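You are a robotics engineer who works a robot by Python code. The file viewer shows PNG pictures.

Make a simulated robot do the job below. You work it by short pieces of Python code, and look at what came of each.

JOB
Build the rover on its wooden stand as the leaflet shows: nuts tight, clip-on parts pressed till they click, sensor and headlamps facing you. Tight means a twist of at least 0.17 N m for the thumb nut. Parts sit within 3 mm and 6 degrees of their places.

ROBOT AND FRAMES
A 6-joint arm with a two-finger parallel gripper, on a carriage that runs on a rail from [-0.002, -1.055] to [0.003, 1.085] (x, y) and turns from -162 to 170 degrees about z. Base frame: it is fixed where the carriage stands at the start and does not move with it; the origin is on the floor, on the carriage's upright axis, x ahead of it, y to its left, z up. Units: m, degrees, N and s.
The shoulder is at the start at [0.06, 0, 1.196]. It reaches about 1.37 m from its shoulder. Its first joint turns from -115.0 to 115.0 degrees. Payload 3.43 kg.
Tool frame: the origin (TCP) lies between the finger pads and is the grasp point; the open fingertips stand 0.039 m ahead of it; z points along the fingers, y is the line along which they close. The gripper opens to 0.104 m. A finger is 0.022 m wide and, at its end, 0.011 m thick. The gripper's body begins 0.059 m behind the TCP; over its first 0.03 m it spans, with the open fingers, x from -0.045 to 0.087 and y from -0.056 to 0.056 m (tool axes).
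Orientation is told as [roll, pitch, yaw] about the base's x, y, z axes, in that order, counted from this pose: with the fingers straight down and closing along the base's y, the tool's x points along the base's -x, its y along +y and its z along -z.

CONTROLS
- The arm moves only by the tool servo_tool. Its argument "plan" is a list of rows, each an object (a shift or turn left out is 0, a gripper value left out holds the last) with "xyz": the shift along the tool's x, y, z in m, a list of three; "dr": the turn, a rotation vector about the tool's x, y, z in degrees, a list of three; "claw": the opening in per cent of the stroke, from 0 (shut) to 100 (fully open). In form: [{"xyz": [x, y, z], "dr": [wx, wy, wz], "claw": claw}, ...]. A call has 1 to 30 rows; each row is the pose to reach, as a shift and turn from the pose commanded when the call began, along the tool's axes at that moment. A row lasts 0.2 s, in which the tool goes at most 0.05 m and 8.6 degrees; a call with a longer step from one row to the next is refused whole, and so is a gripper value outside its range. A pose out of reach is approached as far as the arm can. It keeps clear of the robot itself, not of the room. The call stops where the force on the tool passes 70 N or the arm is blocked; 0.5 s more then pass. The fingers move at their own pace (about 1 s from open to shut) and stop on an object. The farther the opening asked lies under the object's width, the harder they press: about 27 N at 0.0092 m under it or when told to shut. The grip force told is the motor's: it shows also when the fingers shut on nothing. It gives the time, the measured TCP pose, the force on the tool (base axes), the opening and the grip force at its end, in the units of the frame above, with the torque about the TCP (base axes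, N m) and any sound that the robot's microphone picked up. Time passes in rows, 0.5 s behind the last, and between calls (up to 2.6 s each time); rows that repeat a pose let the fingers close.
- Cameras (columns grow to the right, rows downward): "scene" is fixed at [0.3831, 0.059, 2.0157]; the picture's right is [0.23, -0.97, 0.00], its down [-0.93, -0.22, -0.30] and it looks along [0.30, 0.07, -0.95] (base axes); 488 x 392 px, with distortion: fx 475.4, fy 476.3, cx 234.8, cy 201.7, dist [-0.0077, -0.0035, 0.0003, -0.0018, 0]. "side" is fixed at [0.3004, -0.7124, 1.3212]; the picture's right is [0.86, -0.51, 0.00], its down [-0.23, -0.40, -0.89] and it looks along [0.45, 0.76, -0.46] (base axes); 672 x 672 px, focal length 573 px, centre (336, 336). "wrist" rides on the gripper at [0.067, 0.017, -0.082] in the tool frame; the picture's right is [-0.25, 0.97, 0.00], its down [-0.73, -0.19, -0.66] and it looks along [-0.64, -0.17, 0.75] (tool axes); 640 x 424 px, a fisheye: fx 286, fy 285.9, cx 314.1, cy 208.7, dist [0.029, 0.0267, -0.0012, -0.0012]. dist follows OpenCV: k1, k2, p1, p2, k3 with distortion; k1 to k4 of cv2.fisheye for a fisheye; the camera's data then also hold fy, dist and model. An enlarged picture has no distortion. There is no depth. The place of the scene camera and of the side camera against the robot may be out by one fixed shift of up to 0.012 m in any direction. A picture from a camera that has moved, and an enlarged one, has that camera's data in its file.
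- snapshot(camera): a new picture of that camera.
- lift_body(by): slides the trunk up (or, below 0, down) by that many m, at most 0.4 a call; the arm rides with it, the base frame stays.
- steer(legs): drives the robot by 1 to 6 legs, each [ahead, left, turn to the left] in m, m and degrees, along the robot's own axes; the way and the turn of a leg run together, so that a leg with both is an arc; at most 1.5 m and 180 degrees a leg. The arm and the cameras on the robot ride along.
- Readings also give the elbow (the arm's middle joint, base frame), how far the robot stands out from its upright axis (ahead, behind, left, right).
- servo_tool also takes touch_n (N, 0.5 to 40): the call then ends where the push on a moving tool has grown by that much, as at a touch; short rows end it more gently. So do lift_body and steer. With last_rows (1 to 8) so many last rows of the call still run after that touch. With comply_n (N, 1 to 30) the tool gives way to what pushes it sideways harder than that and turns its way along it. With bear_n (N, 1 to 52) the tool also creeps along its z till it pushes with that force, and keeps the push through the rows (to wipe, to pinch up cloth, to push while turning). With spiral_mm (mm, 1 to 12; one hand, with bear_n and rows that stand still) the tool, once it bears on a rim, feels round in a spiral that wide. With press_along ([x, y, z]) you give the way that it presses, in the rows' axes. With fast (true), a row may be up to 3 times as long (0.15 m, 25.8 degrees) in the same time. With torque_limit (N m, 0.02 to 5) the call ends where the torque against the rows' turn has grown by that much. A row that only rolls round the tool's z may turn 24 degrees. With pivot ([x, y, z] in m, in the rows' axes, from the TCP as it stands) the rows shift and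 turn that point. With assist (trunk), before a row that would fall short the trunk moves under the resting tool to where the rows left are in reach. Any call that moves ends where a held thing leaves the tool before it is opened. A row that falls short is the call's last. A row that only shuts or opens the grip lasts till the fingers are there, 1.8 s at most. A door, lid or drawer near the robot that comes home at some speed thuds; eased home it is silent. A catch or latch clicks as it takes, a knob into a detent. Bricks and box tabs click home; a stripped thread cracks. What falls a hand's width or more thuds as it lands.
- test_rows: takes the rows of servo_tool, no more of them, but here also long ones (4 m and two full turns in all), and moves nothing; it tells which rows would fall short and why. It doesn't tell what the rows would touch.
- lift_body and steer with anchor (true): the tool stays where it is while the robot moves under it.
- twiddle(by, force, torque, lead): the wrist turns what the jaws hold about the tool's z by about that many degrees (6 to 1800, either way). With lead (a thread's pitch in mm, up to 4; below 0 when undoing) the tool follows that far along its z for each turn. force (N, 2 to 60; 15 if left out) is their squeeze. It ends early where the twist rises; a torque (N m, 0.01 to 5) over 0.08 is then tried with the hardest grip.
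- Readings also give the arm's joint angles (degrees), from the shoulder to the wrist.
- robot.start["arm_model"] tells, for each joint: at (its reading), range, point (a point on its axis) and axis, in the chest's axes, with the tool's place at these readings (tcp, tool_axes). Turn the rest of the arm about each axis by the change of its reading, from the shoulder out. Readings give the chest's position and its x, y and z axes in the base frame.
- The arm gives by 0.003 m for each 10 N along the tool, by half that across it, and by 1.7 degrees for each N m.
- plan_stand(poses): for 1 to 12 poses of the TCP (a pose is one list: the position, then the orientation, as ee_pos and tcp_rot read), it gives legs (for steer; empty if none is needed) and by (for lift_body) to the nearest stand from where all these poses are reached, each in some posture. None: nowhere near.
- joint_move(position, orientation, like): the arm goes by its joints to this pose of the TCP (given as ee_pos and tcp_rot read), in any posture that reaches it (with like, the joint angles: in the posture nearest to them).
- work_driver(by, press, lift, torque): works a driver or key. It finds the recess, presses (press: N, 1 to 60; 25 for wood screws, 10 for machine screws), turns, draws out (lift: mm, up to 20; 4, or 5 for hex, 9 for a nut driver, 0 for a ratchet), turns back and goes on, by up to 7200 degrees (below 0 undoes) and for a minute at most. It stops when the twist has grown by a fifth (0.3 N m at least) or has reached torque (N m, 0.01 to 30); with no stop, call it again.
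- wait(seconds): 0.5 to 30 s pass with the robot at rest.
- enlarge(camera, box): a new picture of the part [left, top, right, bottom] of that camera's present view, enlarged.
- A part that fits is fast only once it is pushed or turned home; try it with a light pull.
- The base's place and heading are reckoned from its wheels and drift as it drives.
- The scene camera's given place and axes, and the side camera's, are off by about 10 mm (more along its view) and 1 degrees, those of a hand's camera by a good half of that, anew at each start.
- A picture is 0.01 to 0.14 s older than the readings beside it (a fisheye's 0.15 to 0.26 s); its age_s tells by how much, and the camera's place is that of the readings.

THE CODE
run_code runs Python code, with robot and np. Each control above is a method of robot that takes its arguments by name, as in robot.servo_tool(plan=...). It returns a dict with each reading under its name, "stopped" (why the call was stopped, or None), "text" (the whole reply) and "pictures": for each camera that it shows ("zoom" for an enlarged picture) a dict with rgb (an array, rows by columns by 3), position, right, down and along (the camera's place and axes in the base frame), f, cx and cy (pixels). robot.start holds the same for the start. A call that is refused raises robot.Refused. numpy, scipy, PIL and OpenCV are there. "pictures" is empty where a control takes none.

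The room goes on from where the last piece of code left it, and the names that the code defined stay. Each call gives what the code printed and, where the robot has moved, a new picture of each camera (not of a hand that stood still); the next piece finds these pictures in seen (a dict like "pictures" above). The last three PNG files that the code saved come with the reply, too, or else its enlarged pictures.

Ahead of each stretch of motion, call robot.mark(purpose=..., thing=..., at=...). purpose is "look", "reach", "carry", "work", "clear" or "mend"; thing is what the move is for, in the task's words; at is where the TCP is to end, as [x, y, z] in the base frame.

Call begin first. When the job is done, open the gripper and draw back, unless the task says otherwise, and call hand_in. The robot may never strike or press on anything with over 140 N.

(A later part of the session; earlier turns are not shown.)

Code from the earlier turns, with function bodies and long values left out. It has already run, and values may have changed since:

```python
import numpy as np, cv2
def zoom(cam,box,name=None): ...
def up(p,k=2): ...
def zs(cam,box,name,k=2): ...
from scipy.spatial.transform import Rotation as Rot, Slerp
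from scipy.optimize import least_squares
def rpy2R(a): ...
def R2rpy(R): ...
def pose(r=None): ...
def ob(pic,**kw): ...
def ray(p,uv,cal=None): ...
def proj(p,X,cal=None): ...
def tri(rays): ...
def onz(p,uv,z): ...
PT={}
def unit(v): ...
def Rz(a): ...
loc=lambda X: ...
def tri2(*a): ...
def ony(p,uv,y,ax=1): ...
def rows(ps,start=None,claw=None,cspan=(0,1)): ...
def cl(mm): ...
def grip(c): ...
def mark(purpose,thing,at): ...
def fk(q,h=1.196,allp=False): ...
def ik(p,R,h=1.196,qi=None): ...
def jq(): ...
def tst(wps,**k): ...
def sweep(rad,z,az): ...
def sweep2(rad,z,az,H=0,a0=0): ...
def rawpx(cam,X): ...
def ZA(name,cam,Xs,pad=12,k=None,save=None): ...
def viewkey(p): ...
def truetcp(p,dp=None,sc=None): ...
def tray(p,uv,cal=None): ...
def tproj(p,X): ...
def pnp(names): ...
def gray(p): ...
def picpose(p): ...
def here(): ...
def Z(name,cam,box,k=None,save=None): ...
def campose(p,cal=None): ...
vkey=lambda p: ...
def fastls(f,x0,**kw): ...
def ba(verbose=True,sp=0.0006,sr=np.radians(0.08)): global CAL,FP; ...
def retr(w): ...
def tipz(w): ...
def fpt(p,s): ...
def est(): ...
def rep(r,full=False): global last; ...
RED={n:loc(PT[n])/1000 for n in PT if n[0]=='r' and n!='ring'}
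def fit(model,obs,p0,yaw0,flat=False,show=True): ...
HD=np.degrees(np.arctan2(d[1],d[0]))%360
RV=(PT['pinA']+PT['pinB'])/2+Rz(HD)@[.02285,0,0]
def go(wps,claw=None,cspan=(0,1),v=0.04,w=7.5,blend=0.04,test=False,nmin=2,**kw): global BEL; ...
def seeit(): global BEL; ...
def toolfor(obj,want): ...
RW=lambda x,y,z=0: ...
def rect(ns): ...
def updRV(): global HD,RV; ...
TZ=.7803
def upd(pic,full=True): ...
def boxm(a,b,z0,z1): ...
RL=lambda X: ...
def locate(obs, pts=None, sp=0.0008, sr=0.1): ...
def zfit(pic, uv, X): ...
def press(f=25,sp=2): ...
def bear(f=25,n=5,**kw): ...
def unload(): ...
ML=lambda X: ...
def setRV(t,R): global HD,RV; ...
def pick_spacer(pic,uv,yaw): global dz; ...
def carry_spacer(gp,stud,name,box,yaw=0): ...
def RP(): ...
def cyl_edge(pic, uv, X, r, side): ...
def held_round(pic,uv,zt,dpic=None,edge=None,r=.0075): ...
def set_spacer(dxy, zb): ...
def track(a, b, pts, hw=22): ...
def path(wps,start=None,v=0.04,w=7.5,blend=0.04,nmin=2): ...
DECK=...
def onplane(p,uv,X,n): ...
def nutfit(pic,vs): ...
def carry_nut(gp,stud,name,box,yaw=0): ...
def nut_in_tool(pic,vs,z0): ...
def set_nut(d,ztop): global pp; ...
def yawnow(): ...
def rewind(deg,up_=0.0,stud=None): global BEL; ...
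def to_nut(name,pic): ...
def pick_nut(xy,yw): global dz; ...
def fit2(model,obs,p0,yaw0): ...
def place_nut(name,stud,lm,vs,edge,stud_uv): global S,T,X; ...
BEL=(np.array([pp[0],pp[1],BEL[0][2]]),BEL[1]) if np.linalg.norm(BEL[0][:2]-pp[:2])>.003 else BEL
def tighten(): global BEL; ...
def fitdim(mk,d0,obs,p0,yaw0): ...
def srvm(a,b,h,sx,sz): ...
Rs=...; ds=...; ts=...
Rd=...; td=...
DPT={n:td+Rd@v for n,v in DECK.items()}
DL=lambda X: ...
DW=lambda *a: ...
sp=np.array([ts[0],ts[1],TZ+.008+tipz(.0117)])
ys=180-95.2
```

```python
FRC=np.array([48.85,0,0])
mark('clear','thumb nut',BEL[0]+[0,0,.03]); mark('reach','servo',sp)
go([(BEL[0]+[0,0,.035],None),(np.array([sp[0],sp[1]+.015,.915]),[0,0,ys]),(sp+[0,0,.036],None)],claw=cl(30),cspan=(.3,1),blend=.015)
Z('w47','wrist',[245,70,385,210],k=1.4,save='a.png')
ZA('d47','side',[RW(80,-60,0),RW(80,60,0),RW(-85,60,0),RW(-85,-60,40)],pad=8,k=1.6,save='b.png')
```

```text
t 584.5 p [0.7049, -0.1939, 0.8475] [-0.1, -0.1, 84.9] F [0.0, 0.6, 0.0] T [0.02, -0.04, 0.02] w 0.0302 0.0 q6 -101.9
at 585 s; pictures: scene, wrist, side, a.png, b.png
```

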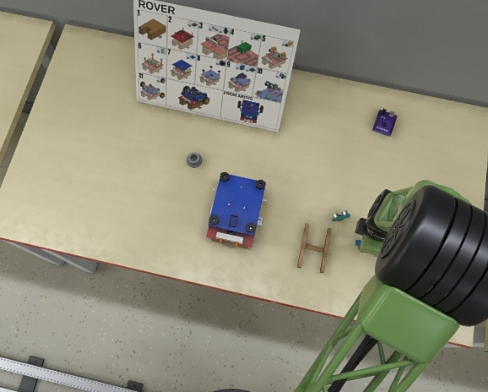

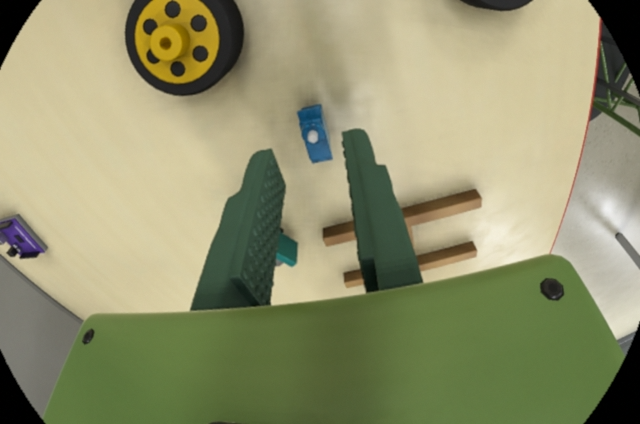

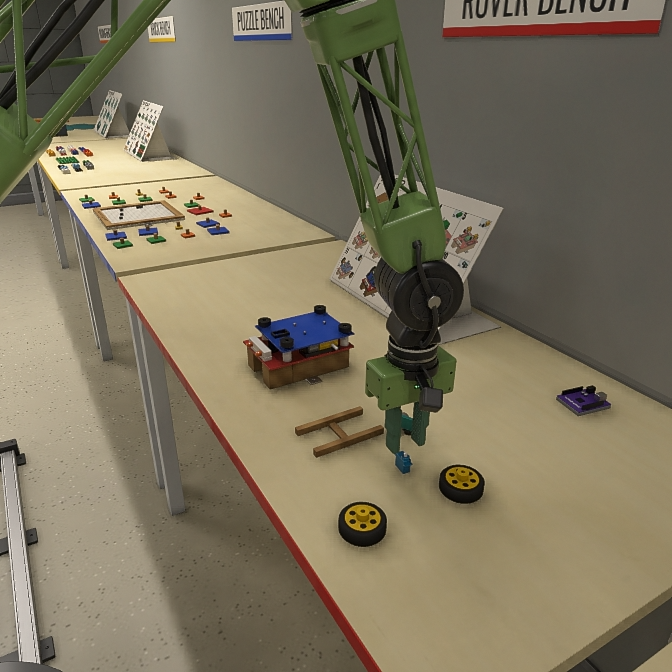

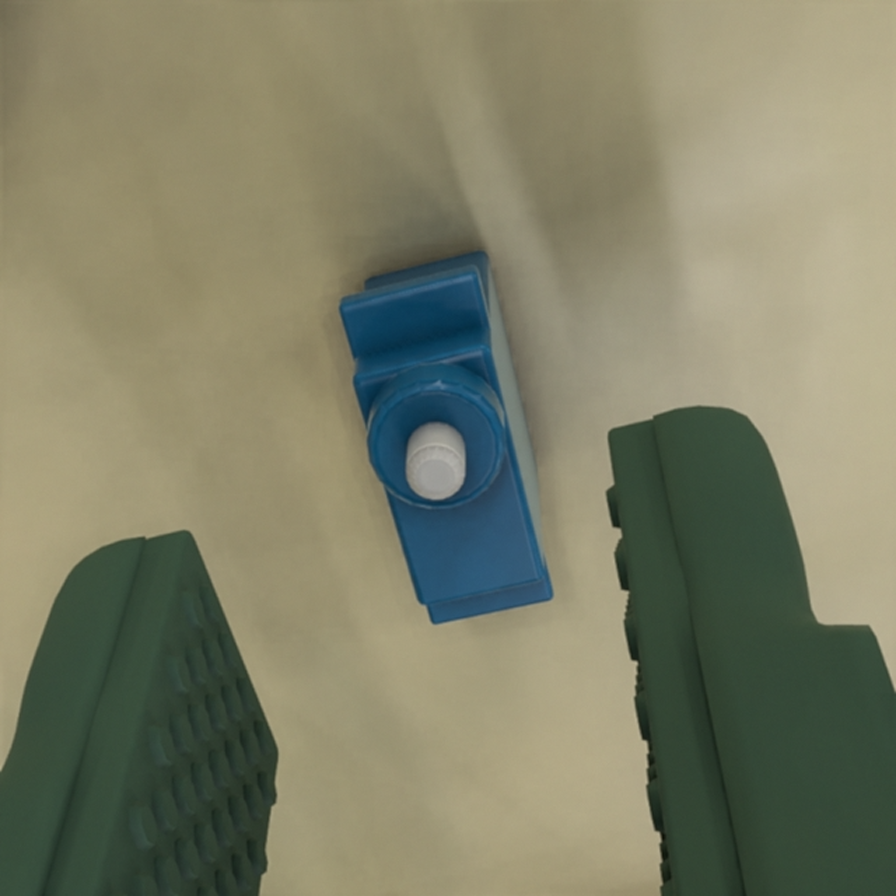

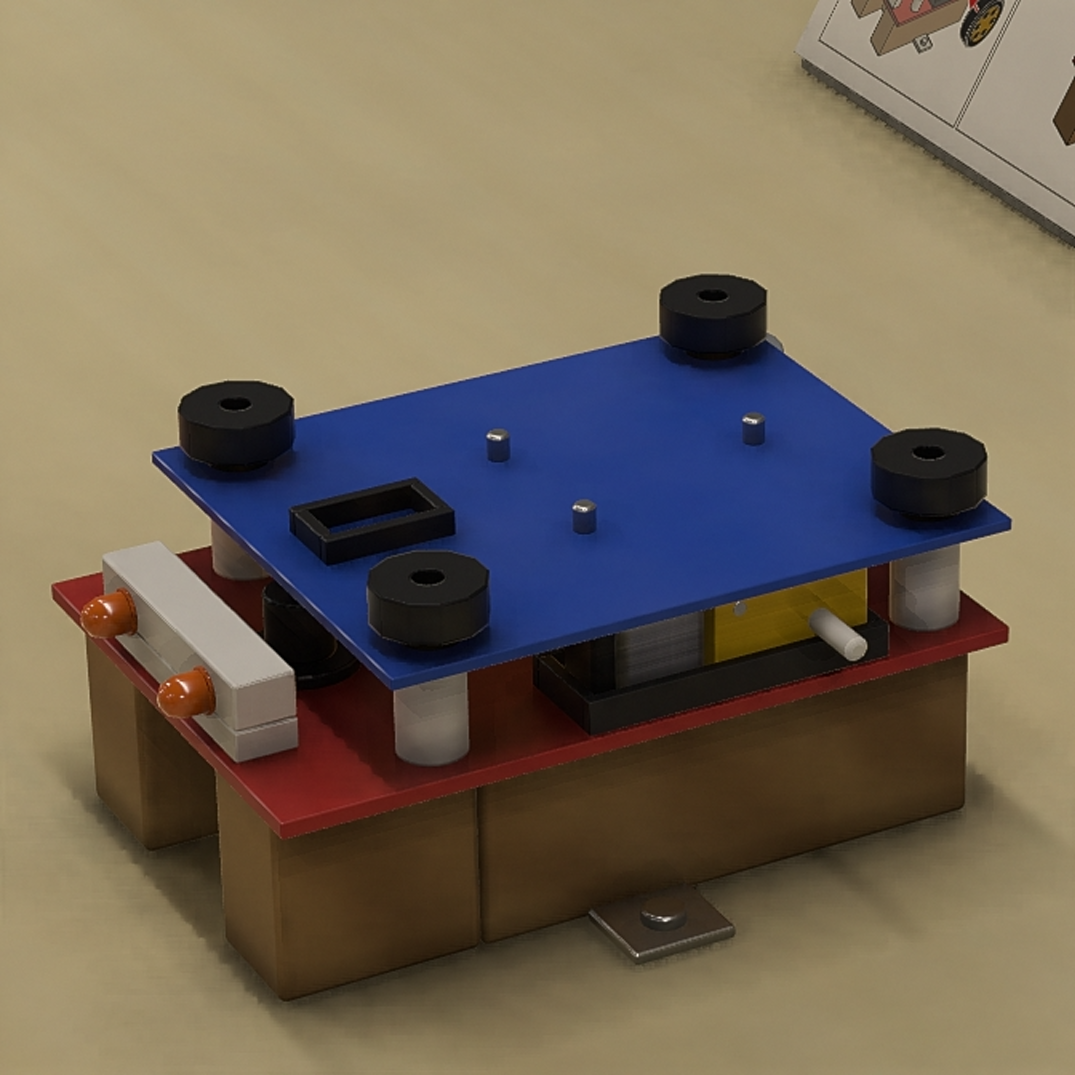

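```python
SM=srvm(*ds); SP={n:ts+Rs@v for n,v in SM.items()}
o={'tFL':(353,375),'tFR':(486,347),'tBL':(419,603),'tBR':(541,577),'bFL':(365,282),'bFR':(486,252),'sh':(436,474)}
locate({'w47':o},SP,sp=.0015)
ts,Rs,ds=fitdim(srvm,ds,{'dS':{'bBR':(428,931),'bFR':(534,1051),'bFL':(627,1021),'tBR':(437,768),'tBL':(531,739),'tFL':(638,858),'tFR':(541,888),'sh':(568,774)},'sS':{'sh':(624,546),'bBR':(525,572),'bFR':(611,601),'tBL':(556,509)},'w47':o},ts,-95.2)
SM=srvm(*ds)
for nm,a,b in [('tabFL',(340,301),(659,917)),('tabFR',(476,269),(563,947))]:
    X=tri2('w47',a,'dS',b);print(nm,Rs.T@(X[0]-ts)*1000,X[1])
t,R=fit2(RED,{'d47':{'rc1':(281,825),'rc2':(51,585),'rc4':(1008,627)}},RV,HD); setRV(t,R)
td,Rd=fit2(DECK,{'d47':{'bc3':(393,681),'bc4':(152,453),'bc2':(1011,518),'bp1':(754,416),'bp2':(498,433),'bp3':(584,505)}},td,180);DPT={n:td+Rd@v for n,v in DECK.items()}
print(zfit('d47',(235,403),RW(45.2,-47.1,39)))
ys=np.degrees(np.arctan2(Rs[1,0],Rs[0,0]))+180; sp=np.array([ts[0],ts[1],TZ+.0085+tipz(.0117)])
mark('reach','servo',sp)
go([(sp+[0,0,.022],[0,0,ys]),(sp,None)],v=.012,blend=.005,claw=cl(24))
grip(cl(0))
fp=DW(*FRC)+[0,0,sp[2]-TZ]
mark('carry','servo',fp)
go([(np.array([sp[0],sp[1],.925]),None),(fp+[0,0,.035],[0,0,0]),(fp+[0,0,.012],None)],blend=.018)
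Z('w48','wrist',[170,30,450,270],k=2,save='a.png')
ZA('d48','side',[DW(48,0,0),DW(48,0,45)],pad=20,k=1.5,save='b.png')
```

```text
dp [-1.02 -0.76  0.48 -0.09 -0.01  0.06] [('tFL', [-1.0, 5.0]), ('tBR', [3.0, -3.0])]
fitdim [  0.7034  -0.193  -95.6142  11.0566   5.7807  21.8216   5.2237  30.5905] rms 1.3 []
tabFL [16.2837  5.5098 18.0982] 6.480470790469546e-05
tabFR [16.1031 -6.0943 17.8885] 6.312701164576125e-05
fit2 [  0.7084   0.1439 180.095 ] rms 0.4 []
fit2 [  0.7221   0.1442 180.2146] rms 0.9 []
(array([0.6632, 0.1909, 0.868 ]), np.float64(9.49342825452306e-05))
t 586.4 p [0.7044, -0.1924, 0.8097] [0.0, 0.0, 84.4] F [1.1, -0.3, 0.4] T [0.02, -0.03, -0.01] w 0.0244 0.1 q6 -101.3 
t 587.1 p [0.7042, -0.1924, 0.8098] [0.0, 0.0, 84.4] F [0.1, -0.8, 0.3] T [-0.01, 0.02, -0.04] w 0.012 27.1 q6 -101.3 ['mean force: [-0.06, 0.07, -0.05]']
t 591.2 p [0.6742, 0.1452, 0.8982] [-0.1, 0.2, 0.1] F [0.3, -0.2, -0.9] T [0.0, 0.02, -0.03] w 0.012 26.8 q6 13.3
at 591 s; pictures: scene, wrist, side, a.png, b.png
```

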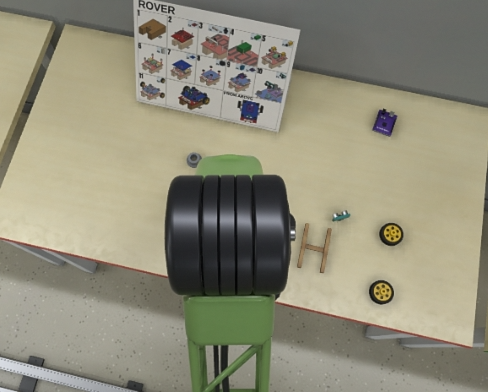

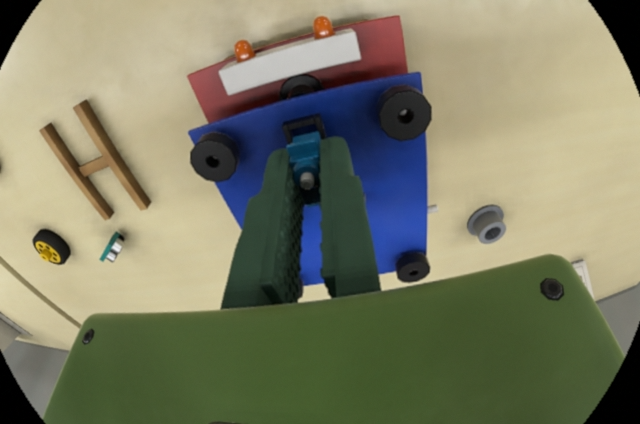

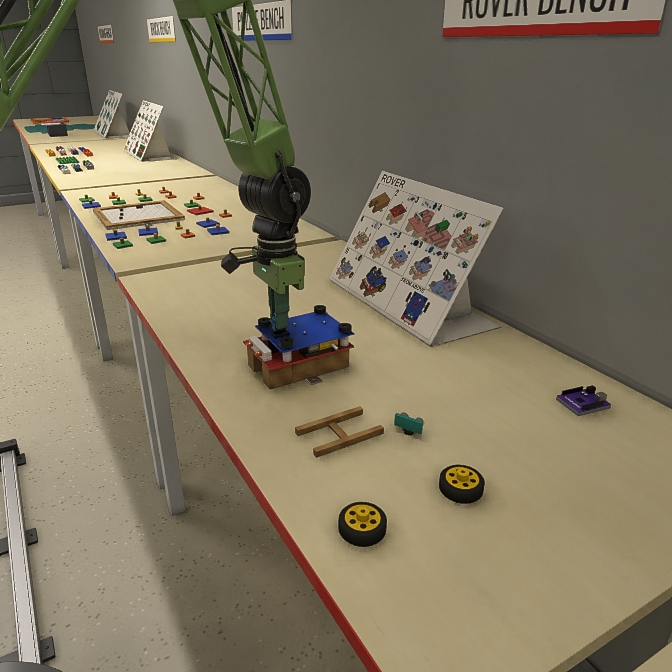

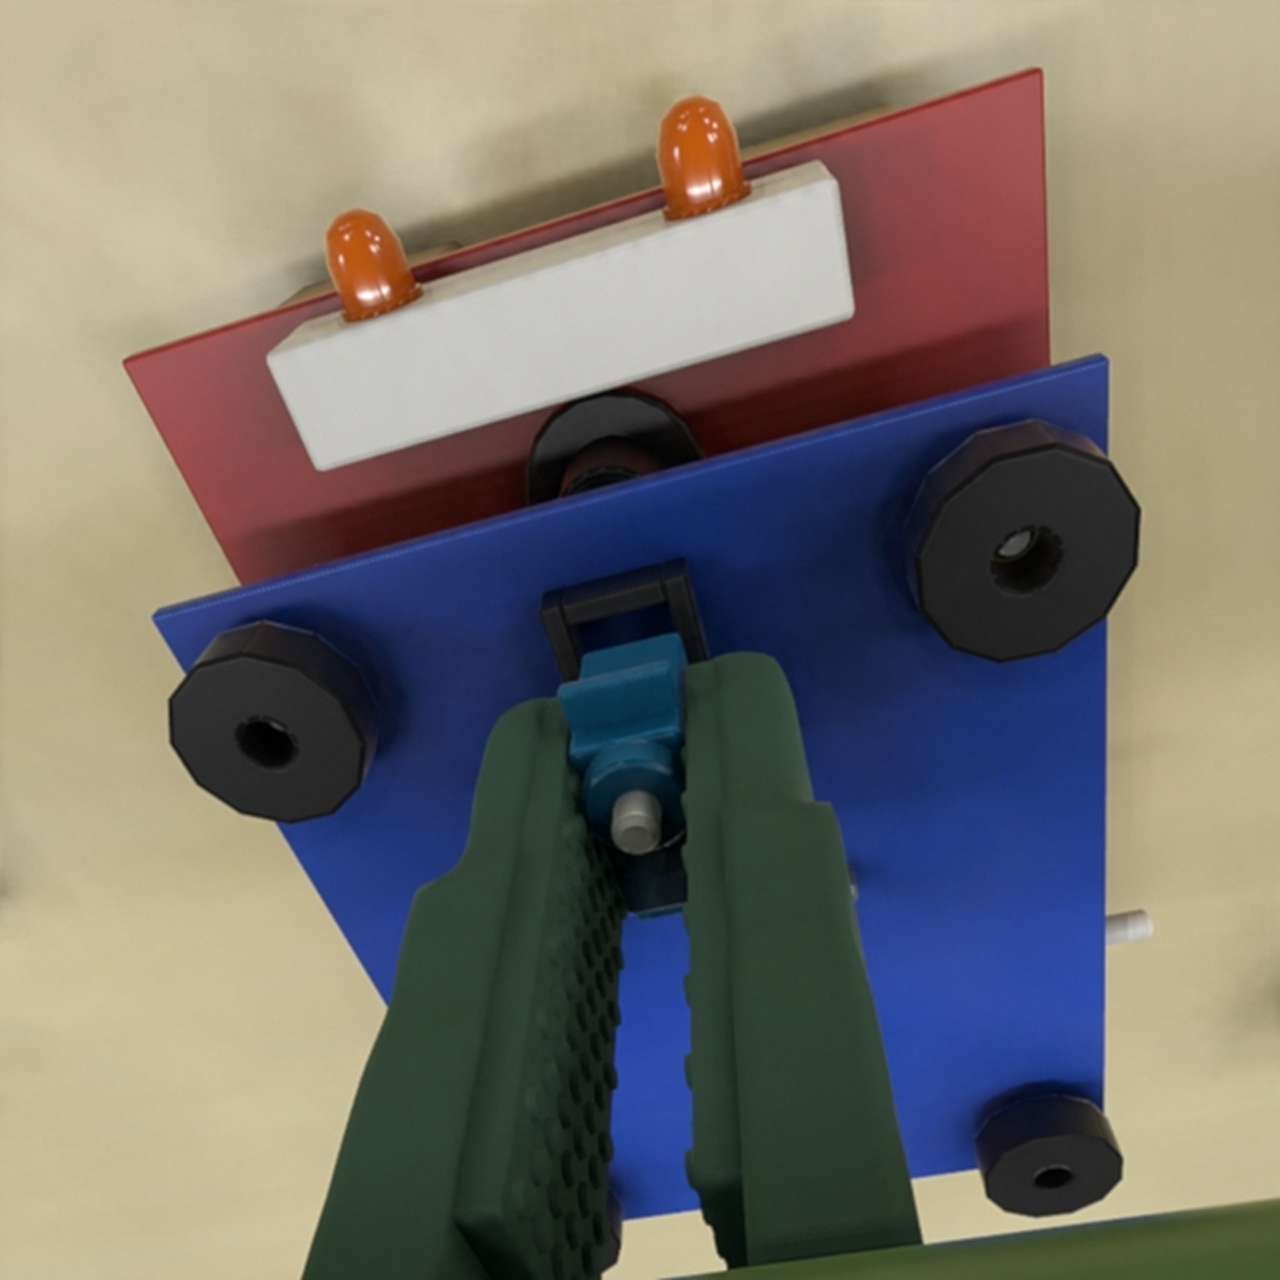

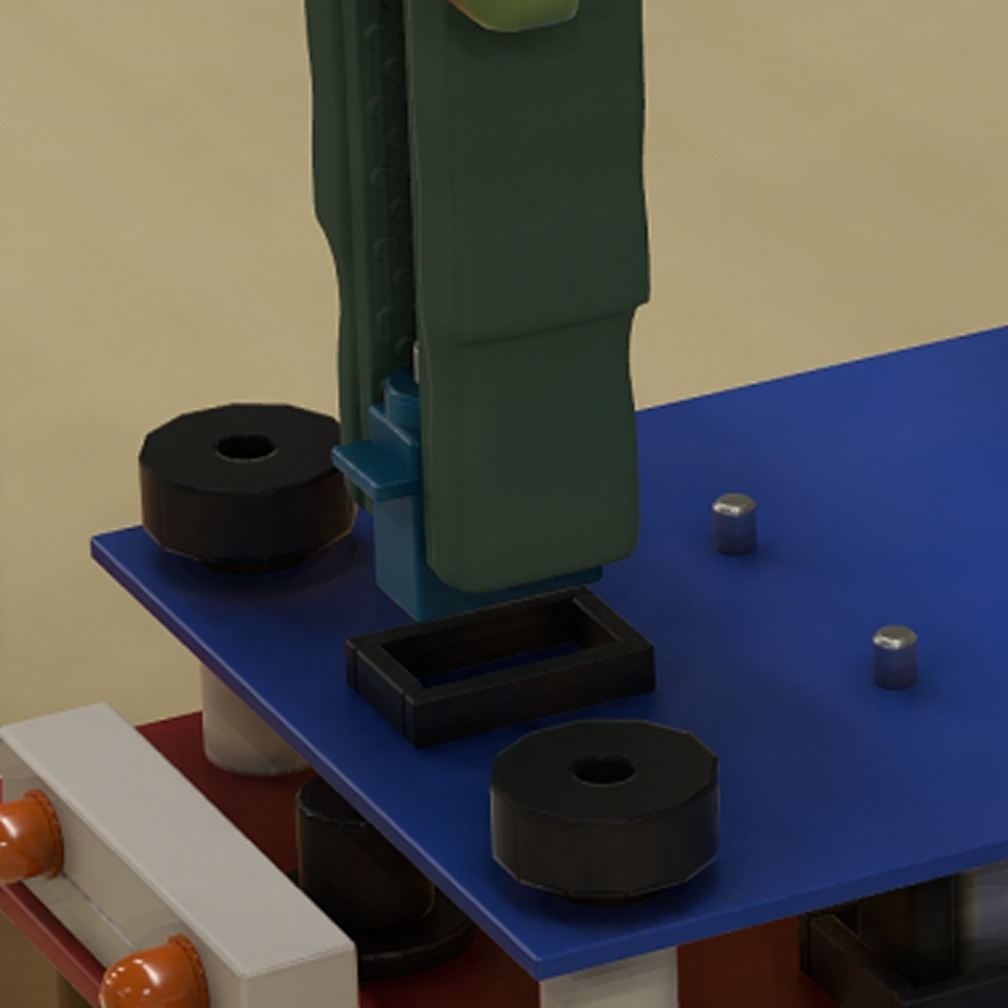

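```python
SM['tabFL']=np.array([16.2,5.8,18.])/1000;SM['tabFR']=np.array([16.2,-5.8,18.])/1000
locate({'w48':{'rc1':(123,363),'rc2':(1042,71),'bc3':(152,618),'bc4':(1108,362)}},{**RP(),**DPT})
ob_={'d48':{'bFR':(375,584),'bFL':(421,626),'bBL':(602,580),'tFR':(369,408),'tabFR':(331,449),'tabFL':(376,489)},'w48':{'bFL':(583,655),'bFR':(678,633),'tabFL':(558,686),'sh':(636,835)}}
tt,RR=fit(SM,ob_,fp-[0,0,.02],180)
print(DL(tt),np.degrees(Rot.from_matrix(Rd.T@RR).as_rotvec()), BEL[1].T@(tt-BEL[0]))
tt2,RR2=fit(SM,ob_,fp-[0,0,.02],180,flat=True);print(DL(tt2))
for nm,a,b in [('frFL',(541,608),(412,700)),('frFR',(686,572),(345,643)),('inFL',(568,627),(420,688)),('inFR',(668,602),(383,647))]:
    X=tri2('w48',a,'d48',b);print(nm,DL(X[0]),X[1])
```

```text
dp [-1.16 -0.92  0.4  -0.03  0.1   0.01] [('bc3', [4.0, 2.0])]
fit [  0.6729   0.1456   0.8672 180.5108  -0.3215  -0.1421] rms 1.6 []
[49.1872 -1.6319 12.9074] [-0.3212 -0.143   0.2959] [0.0002 0.     0.0302]
fit [  0.6729   0.1455   0.8672 180.2584] rms 1.7 []
[49.1749 -1.5139 12.9456]
frFL [64.2406  8.9922  6.4333] 0.0002499091779551992
frFR [63.926  -9.2899  5.6202] 0.00016748784885094856
inFL [61.5767  6.4174  6.4186] 0.00025020132297105574
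inFR [60.7311 -6.2171  5.608 ] 0.0002407561657752838
at 591 s; pictures: none, as the robot has not moved
```

```python
pp=BEL[0]+Rd@np.array([-.1,1.55,-12.9])/1000
Rp=Rz(-.2)@BEL[1]
mark('carry','servo',pp)
go([(pp+[0,0,.0085],Rp),(pp+[0,0,-.002],None)],v=.003,blend=0,touch_n=5)
print('over seat',(est()[0]-pp)*1000)
ZA('d49','side',[DW(48,0,0),DW(48,0,35)],pad=16,k=1.2,save='b.png')
for z in (0,18): print(z,proj('d49',DW(49.1+16.2,5.8,z)))
```

```text
t 593.4 p [0.6733, 0.1432, 0.8847] [0.0, 0.1, 0.1] F [-0.2, 0.0, -0.2] T [-0.03, -0.09, 0.05] w 0.012 26.7 q6 13.1 ['heard: snap', "stopped in row 8: the force on the tool changed by as much as was asked; the commanded pose now lies on the row's line, as far along as the tool got"]
over seat [0.6818 0.3785 0.6428]
0 [290.189  604.4142]
18 [283.2289 458.1401]
at 593 s; pictures: scene, wrist, side, b.png
```

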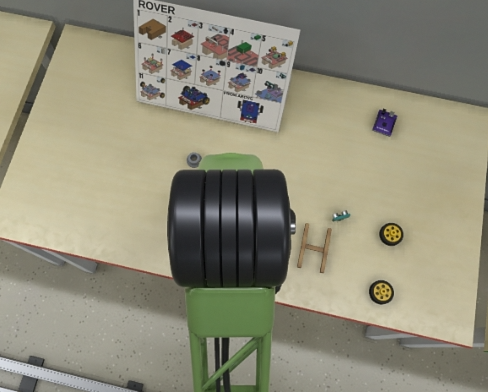

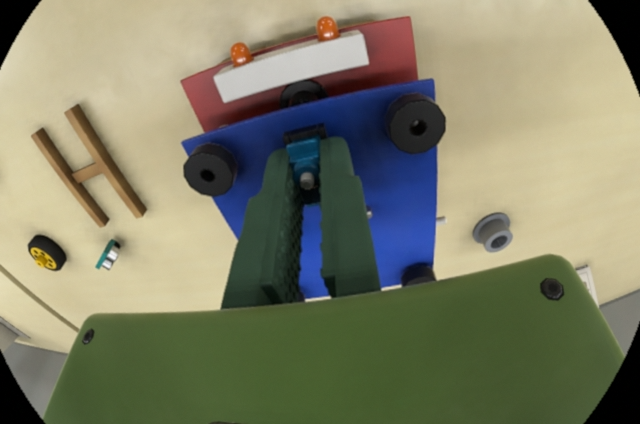

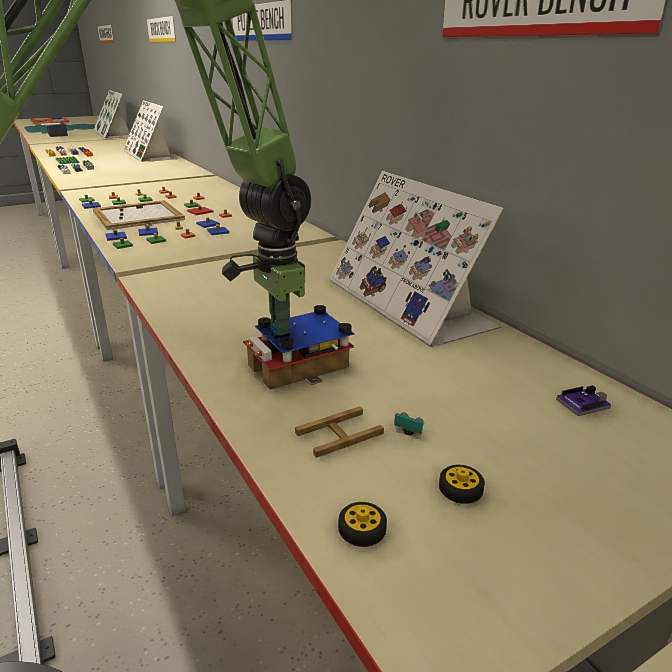

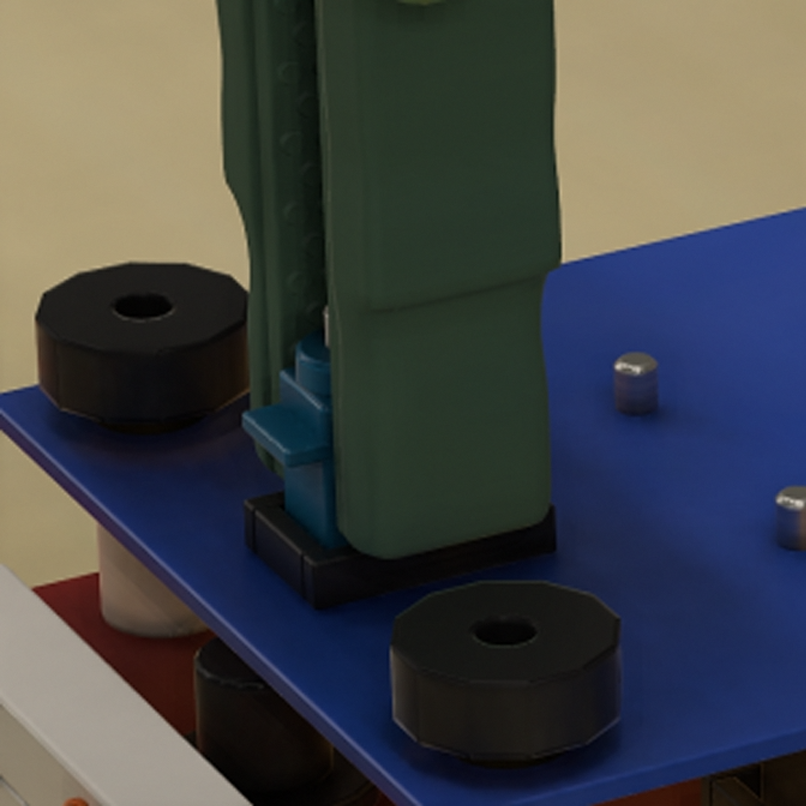

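```python
bc=np.array([1.07,-.21,.79])
ZA('dP','side',[bc],pad=38,k=1.8,save='a.png')
ZA('sP','scene',[bc],pad=22,k=2.4,save='b.png')
print({k:PT[k] for k in PT if k.startswith('pb')})
```

```text
{'pb2': array([ 1.0979, -0.2424,  0.7881]), 'pb3': array([ 1.0311, -0.2312,  0.788 ]), 'pb4': array([ 1.0397, -0.1782,  0.7881])}
at 593 s; pictures: a.png, b.png
```

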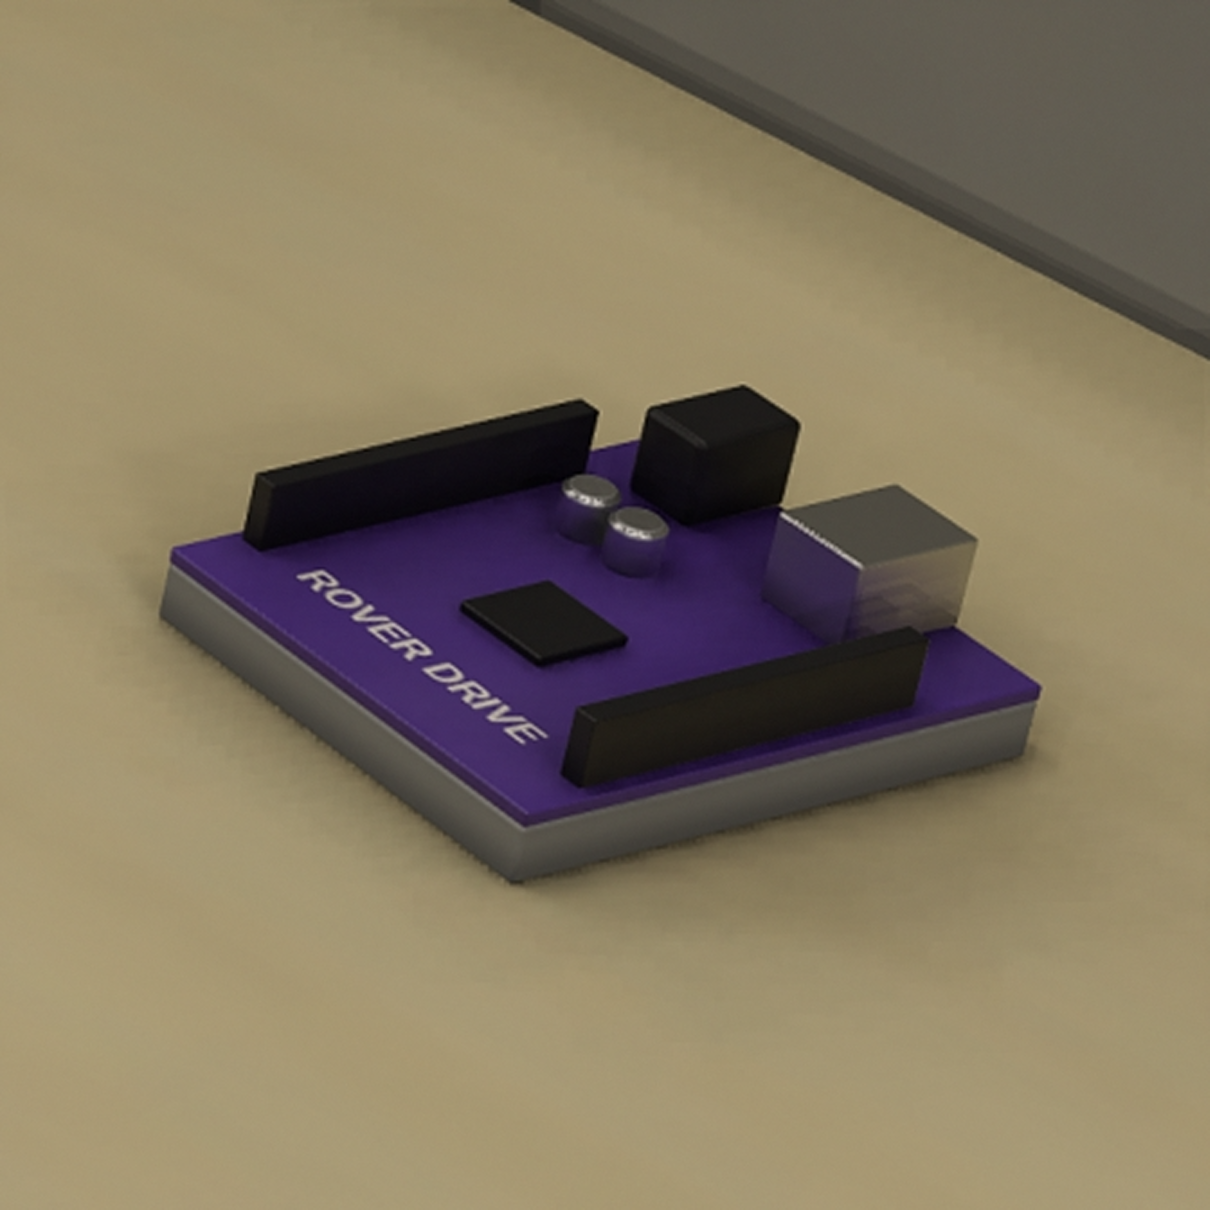

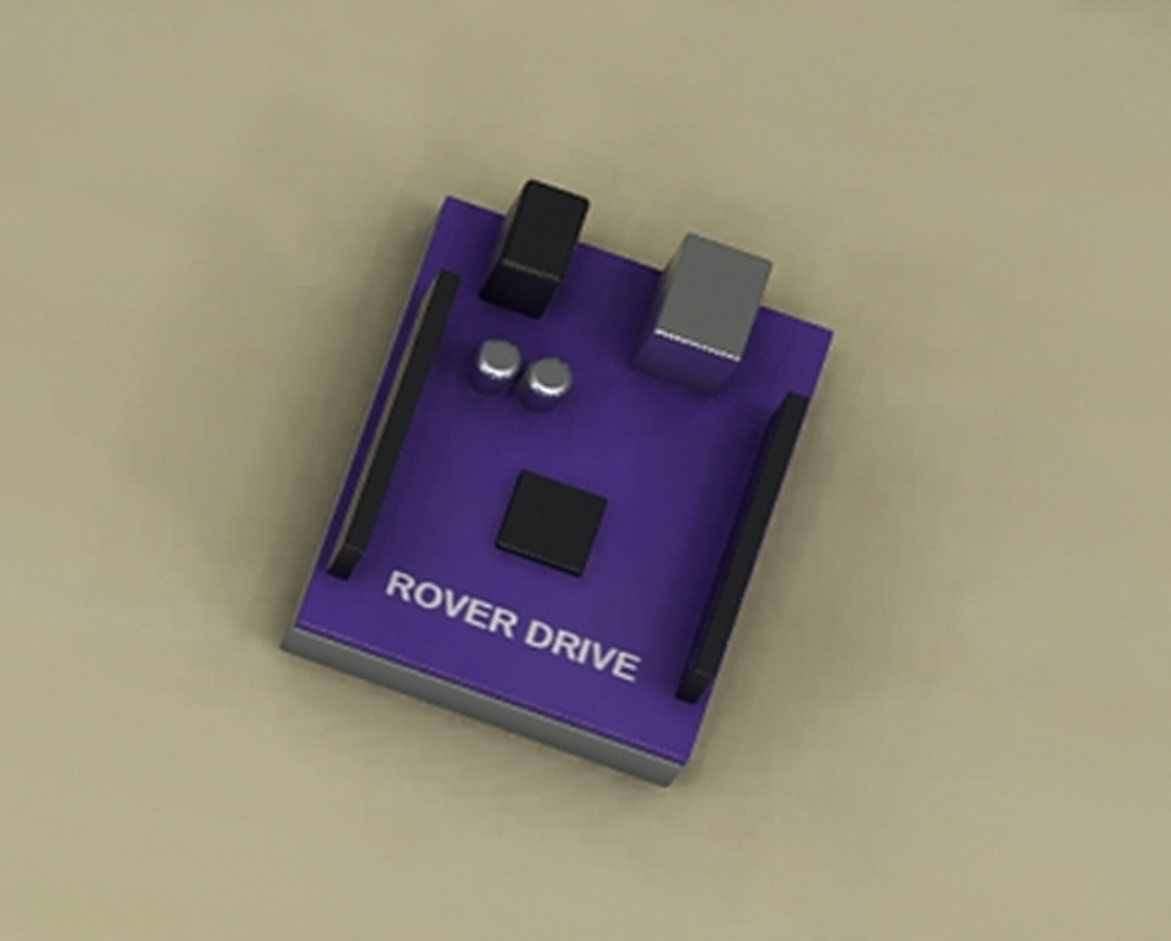

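```python
brdm=lambda a,b,h:boxm(a,b,0,h)
OB={'dP':{'tFR':(171,550),'bFR':(159,615),'tFL':(527,815),'bFL':(515,884),'tBL':(1041,687),'bBL':(1023,754)},'sP':{'tBR':(447,195),'tBL':(834,331),'tFL':(688,760),'tFR':(297,621),'bFR':(280,648),'bFL':(669,787)}}
tb,Rb,db=fitdim(brdm,[34,27,8],OB,[1.069,-.21,.7800],171)
print(onz('dP',(530,0),TZ),onz('dP',(1210,360),TZ))
import cv2
for nm,src,pts in [('lfB',[(1038,662),(1167,733),(921,890),(1045,966)],[(1059,693),(1131,732),(1062,868),(989,825),(1036,627),(1198,716)]),('lfC',[(411,560),(585,597),(384,747),(551,783)],[(447,582),(545,603),(527,711),(431,689),(391,535),(612,581)]),('lfA',[(299,988),(455,1075),(154,1268),(303,1364)],[(323,1025),(409,1074),(327,1239),(238,1187),(296,945),(494,1054)])]:
    H=cv2.getPerspectiveTransform(np.float32(src),np.float32([(-58.6,-47.1),(-58.6,47.1),(58.6,-47.1),(58.6,47.1)]))
    q=cv2.perspectiveTransform(np.float32([pts]),H)[0];print(nm,q.round(1).tolist(),q[:4].mean(0))
yb=np.degrees(np.arctan2(Rb[1,0],Rb[0,0]))-180
bp=np.array([tb[0],tb[1],TZ+.002+tipz(.064)])
go([(BEL[0]+[0,0,.04],None),(np.array([bp[0]-.015,bp[1]+.015,.905]),[0,0,yb]),(bp+[0,0,.03],None),(bp,None)],blend=.015,test=True)
```

```text
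fitdim [  1.0688  -0.2104 170.6926  33.8615  26.9392   8.4207] rms 0.9 []
[ 1.1884 -0.1068  0.7803] [ 1.1858 -0.2016  0.7803]
lfB [[-51.0, -25.600000381469727], [-51.29999923706055, 26.799999237060547], [16.700000762939453, 27.899999618530273], [16.700000762939453, -26.799999237060547], [-72.0, -58.79999923706055], [-71.5999984741211, 59.20000076293945]] [-17.2122   0.5703]
lfC [[-50.20000076293945, -26.399999618530273], [-50.099998474121094, 26.799999237060547], [17.0, 27.299999237060547], [16.100000381469727, -26.200000762939453], [-70.69999694824219, -59.5], [-71.19999694824219, 59.599998474121094]] [-16.806    0.3533]
lfA [[-51.099998474121094, -26.299999237060547], [-50.900001525878906, 25.899999618530273], [15.399999618530273, 28.0], [16.200000762939453, -26.700000762939453], [-71.9000015258789, -59.400001525878906], [-71.80000305175781, 59.599998474121094]] [-17.5824   0.2448]
20 every row is in reach
at 593 s; pictures: scene, wrist, side
```

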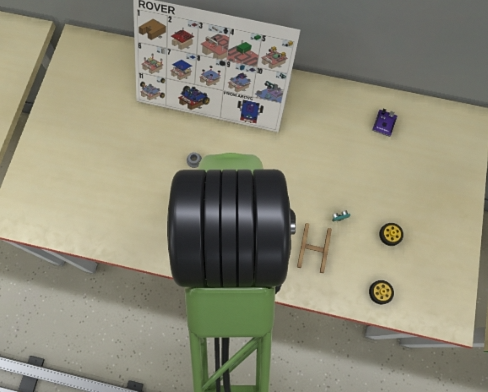

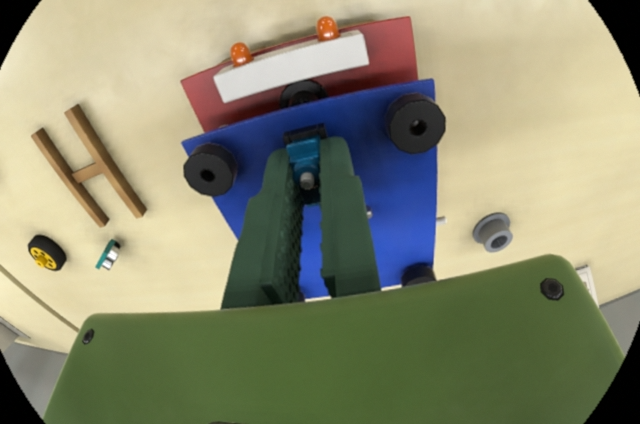

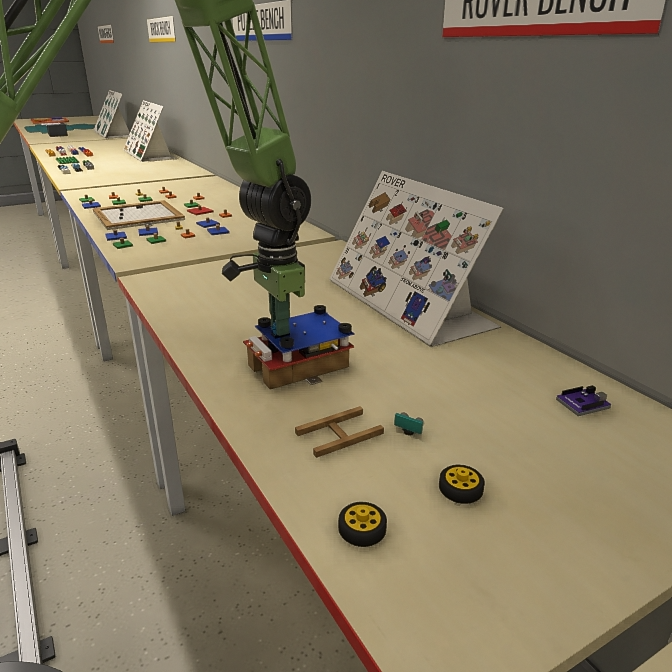

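```python
mark('clear','servo',BEL[0]+[0,0,.045])
grip(cl(19))
mark('reach','purple board',bp)
go([(BEL[0]+[0,0,.046],None),(np.array([bp[0]-.015,bp[1]+.015,.905]),[0,0,yb]),(bp+[0,0,.03],None)],blend=.015,claw=cl(66),cspan=(.25,.9))
Z('w50','wrist',[200,30,430,230],k=1.8,save='a.png')
ZA('d50','side',[RW(80,-60,0),RW(80,60,0),RW(-85,60,0),RW(-85,-60,40)],pad=8,k=1.6,save='b.png')
```

```text
t 594.0 p [0.6733, 0.1432, 0.8847] [0.0, 0.1, 0.1] F [0.3, 0.3, 0.4] T [-0.01, -0.04, -0.04] w 0.0192 0.0 q6 13.1 ['mean force: [-0.49, 0.27, 0.26]']
t 598.3 p [1.0693, -0.2109, 0.8438] [0.1, -0.1, -9.2] F [-0.1, 0.1, -0.8] T [0.0, 0.0, 0.0] w 0.0657 0.0 q6 -2.6
at 598 s; pictures: scene, wrist, side, a.png, b.png
```

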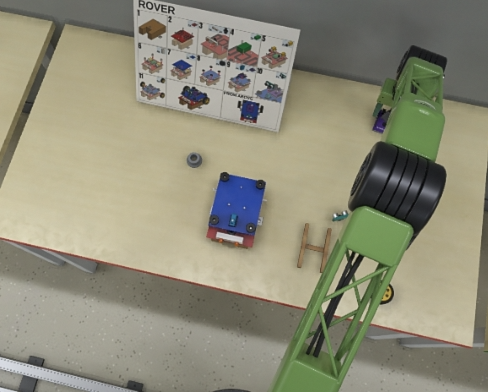

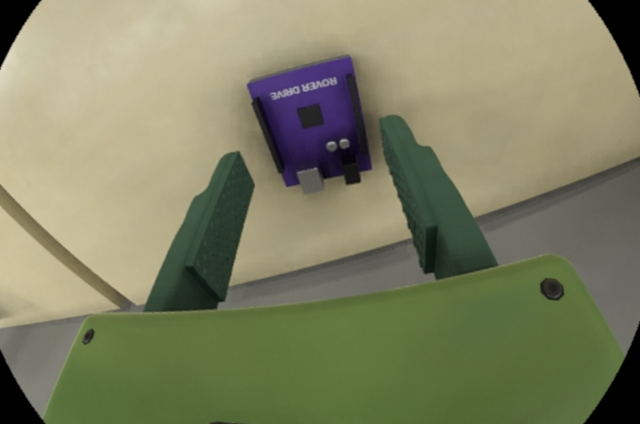

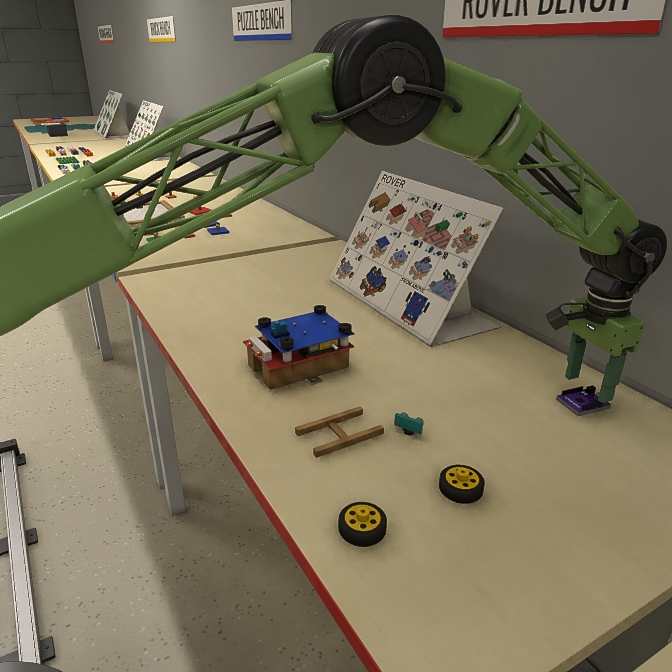

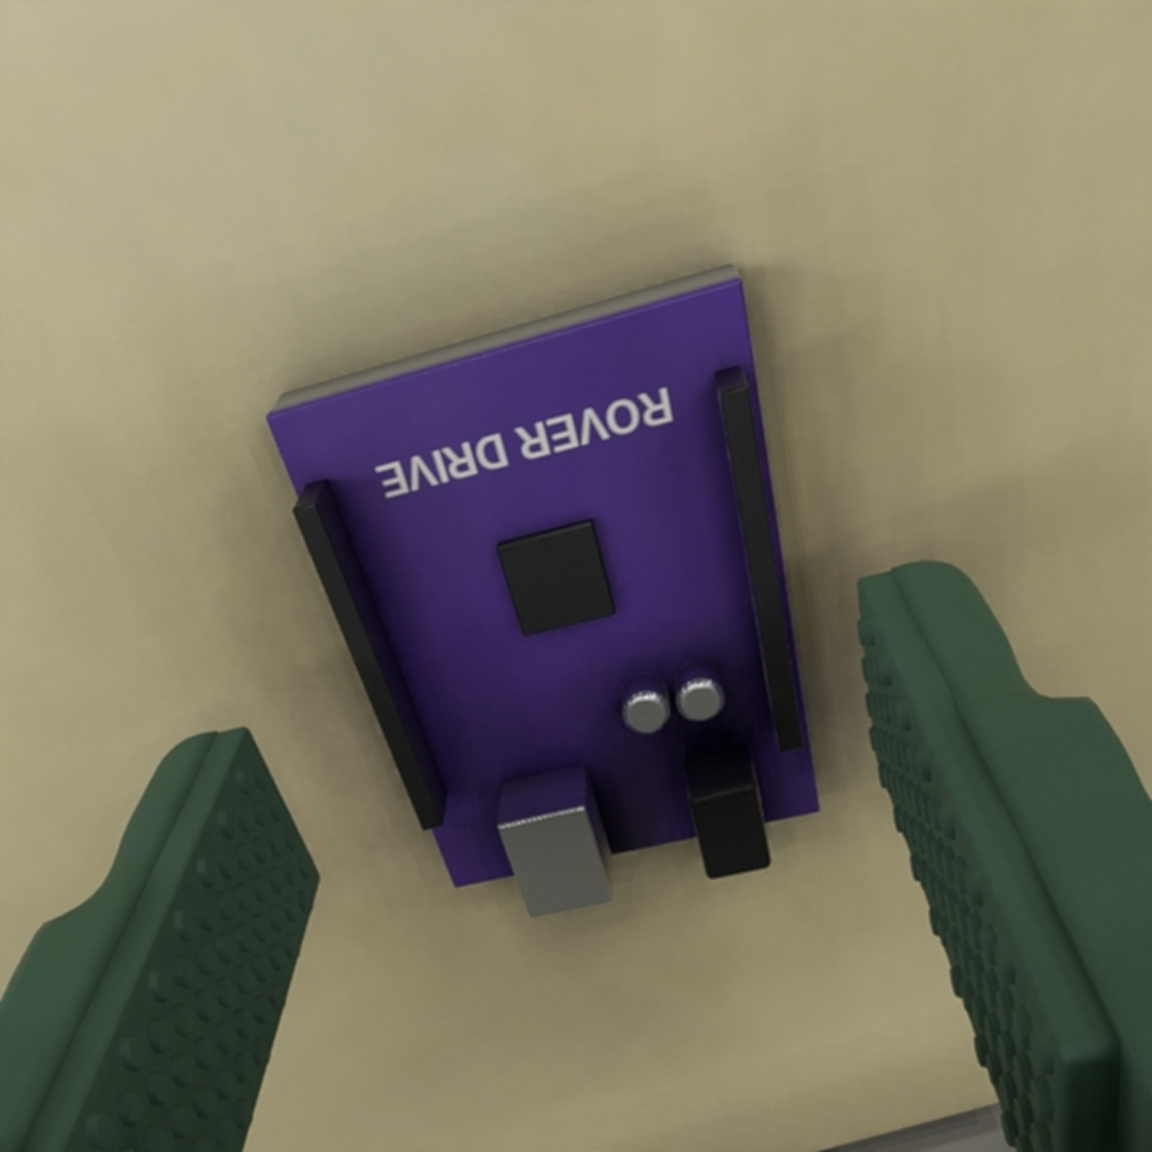

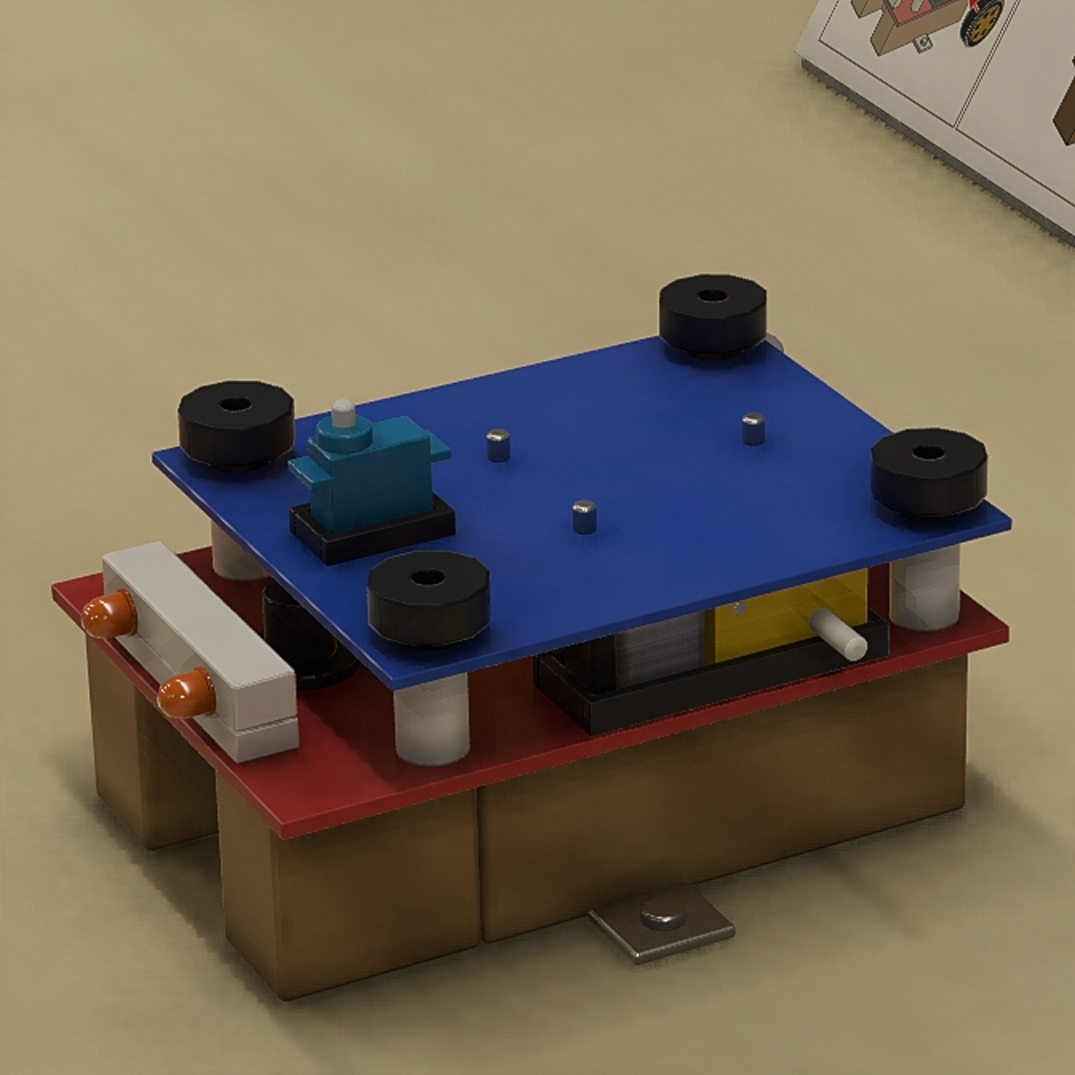

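```python
BM=brdm(*db); BPW={n:tb+Rb@v for n,v in BM.items()}
o={'tFL':(267,415),'tFR':(742,280),'tBL':(454,886),'tBR':(819,811),'bFL':(282,393),'bFR':(735,264)}
locate({'w50':o},BPW,sp=.0015)
tb,Rb,db=fitdim(brdm,db,{**OB,'w50':o},tb,171);BM=brdm(*db)
yb=np.degrees(np.arctan2(Rb[1,0],Rb[0,0]))-180
bp=np.array([tb[0],tb[1],.7800+.0013+tipz(.060)])
mark('reach','purple board',bp)
go([(bp+[0,0,.016],[0,0,yb]),(bp,None)],v=.010,blend=.005,claw=cl(60.5),cspan=(0,.4),touch_n=12)
grip(cl(35))
BS=np.array([-16.7,0,0])
fp=DW(*BS)+[0,0,bp[2]-.78]
mark('carry','purple board',fp)
go([(np.array([bp[0]-.01,bp[1]+.01,.925]),None),(fp+[0,0,.036],[0,0,0]),(fp+[0,0,.011],None)],blend=.018)
Z('w51','wrist',[150,0,480,260],k=2,save='a.png')
ZA('d51','side',[DW(30,0,0),DW(-60,0,35),DW(-60,40,0)],pad=20,k=1.6,save='b.png')
```

```text
dp [-0.05 -2.7   0.17 -0.03  0.02  0.1 ] []
fitdim [  1.0688  -0.2104 170.6503  33.8705  26.9294   8.427 ] rms 0.8 []
t 600.2 p [1.0693, -0.209, 0.8116] [0.1, 0.0, -9.2] F [0.0, 0.6, 0.1] T [-0.01, -0.01, -0.01] w 0.0609 0.0 q6 -2.5 
t 600.8 p [1.0693, -0.209, 0.8118] [0.1, -0.1, -9.2] F [-0.2, -0.8, 0.5] T [0.03, -0.06, 0.01] w 0.0539 26.8 q6 -2.5 ['mean force: [-0.19, -0.27, -0.01]']
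t 604.8 p [0.7392, 0.1455, 0.8977] [0.1, -0.1, -0.3] F [-0.5, -0.7, -0.4] T [-0.02, -0.01, -0.01] w 0.0539 27.0 q6 12.1
at 605 s; pictures: scene, wrist, side, a.png, b.png
```

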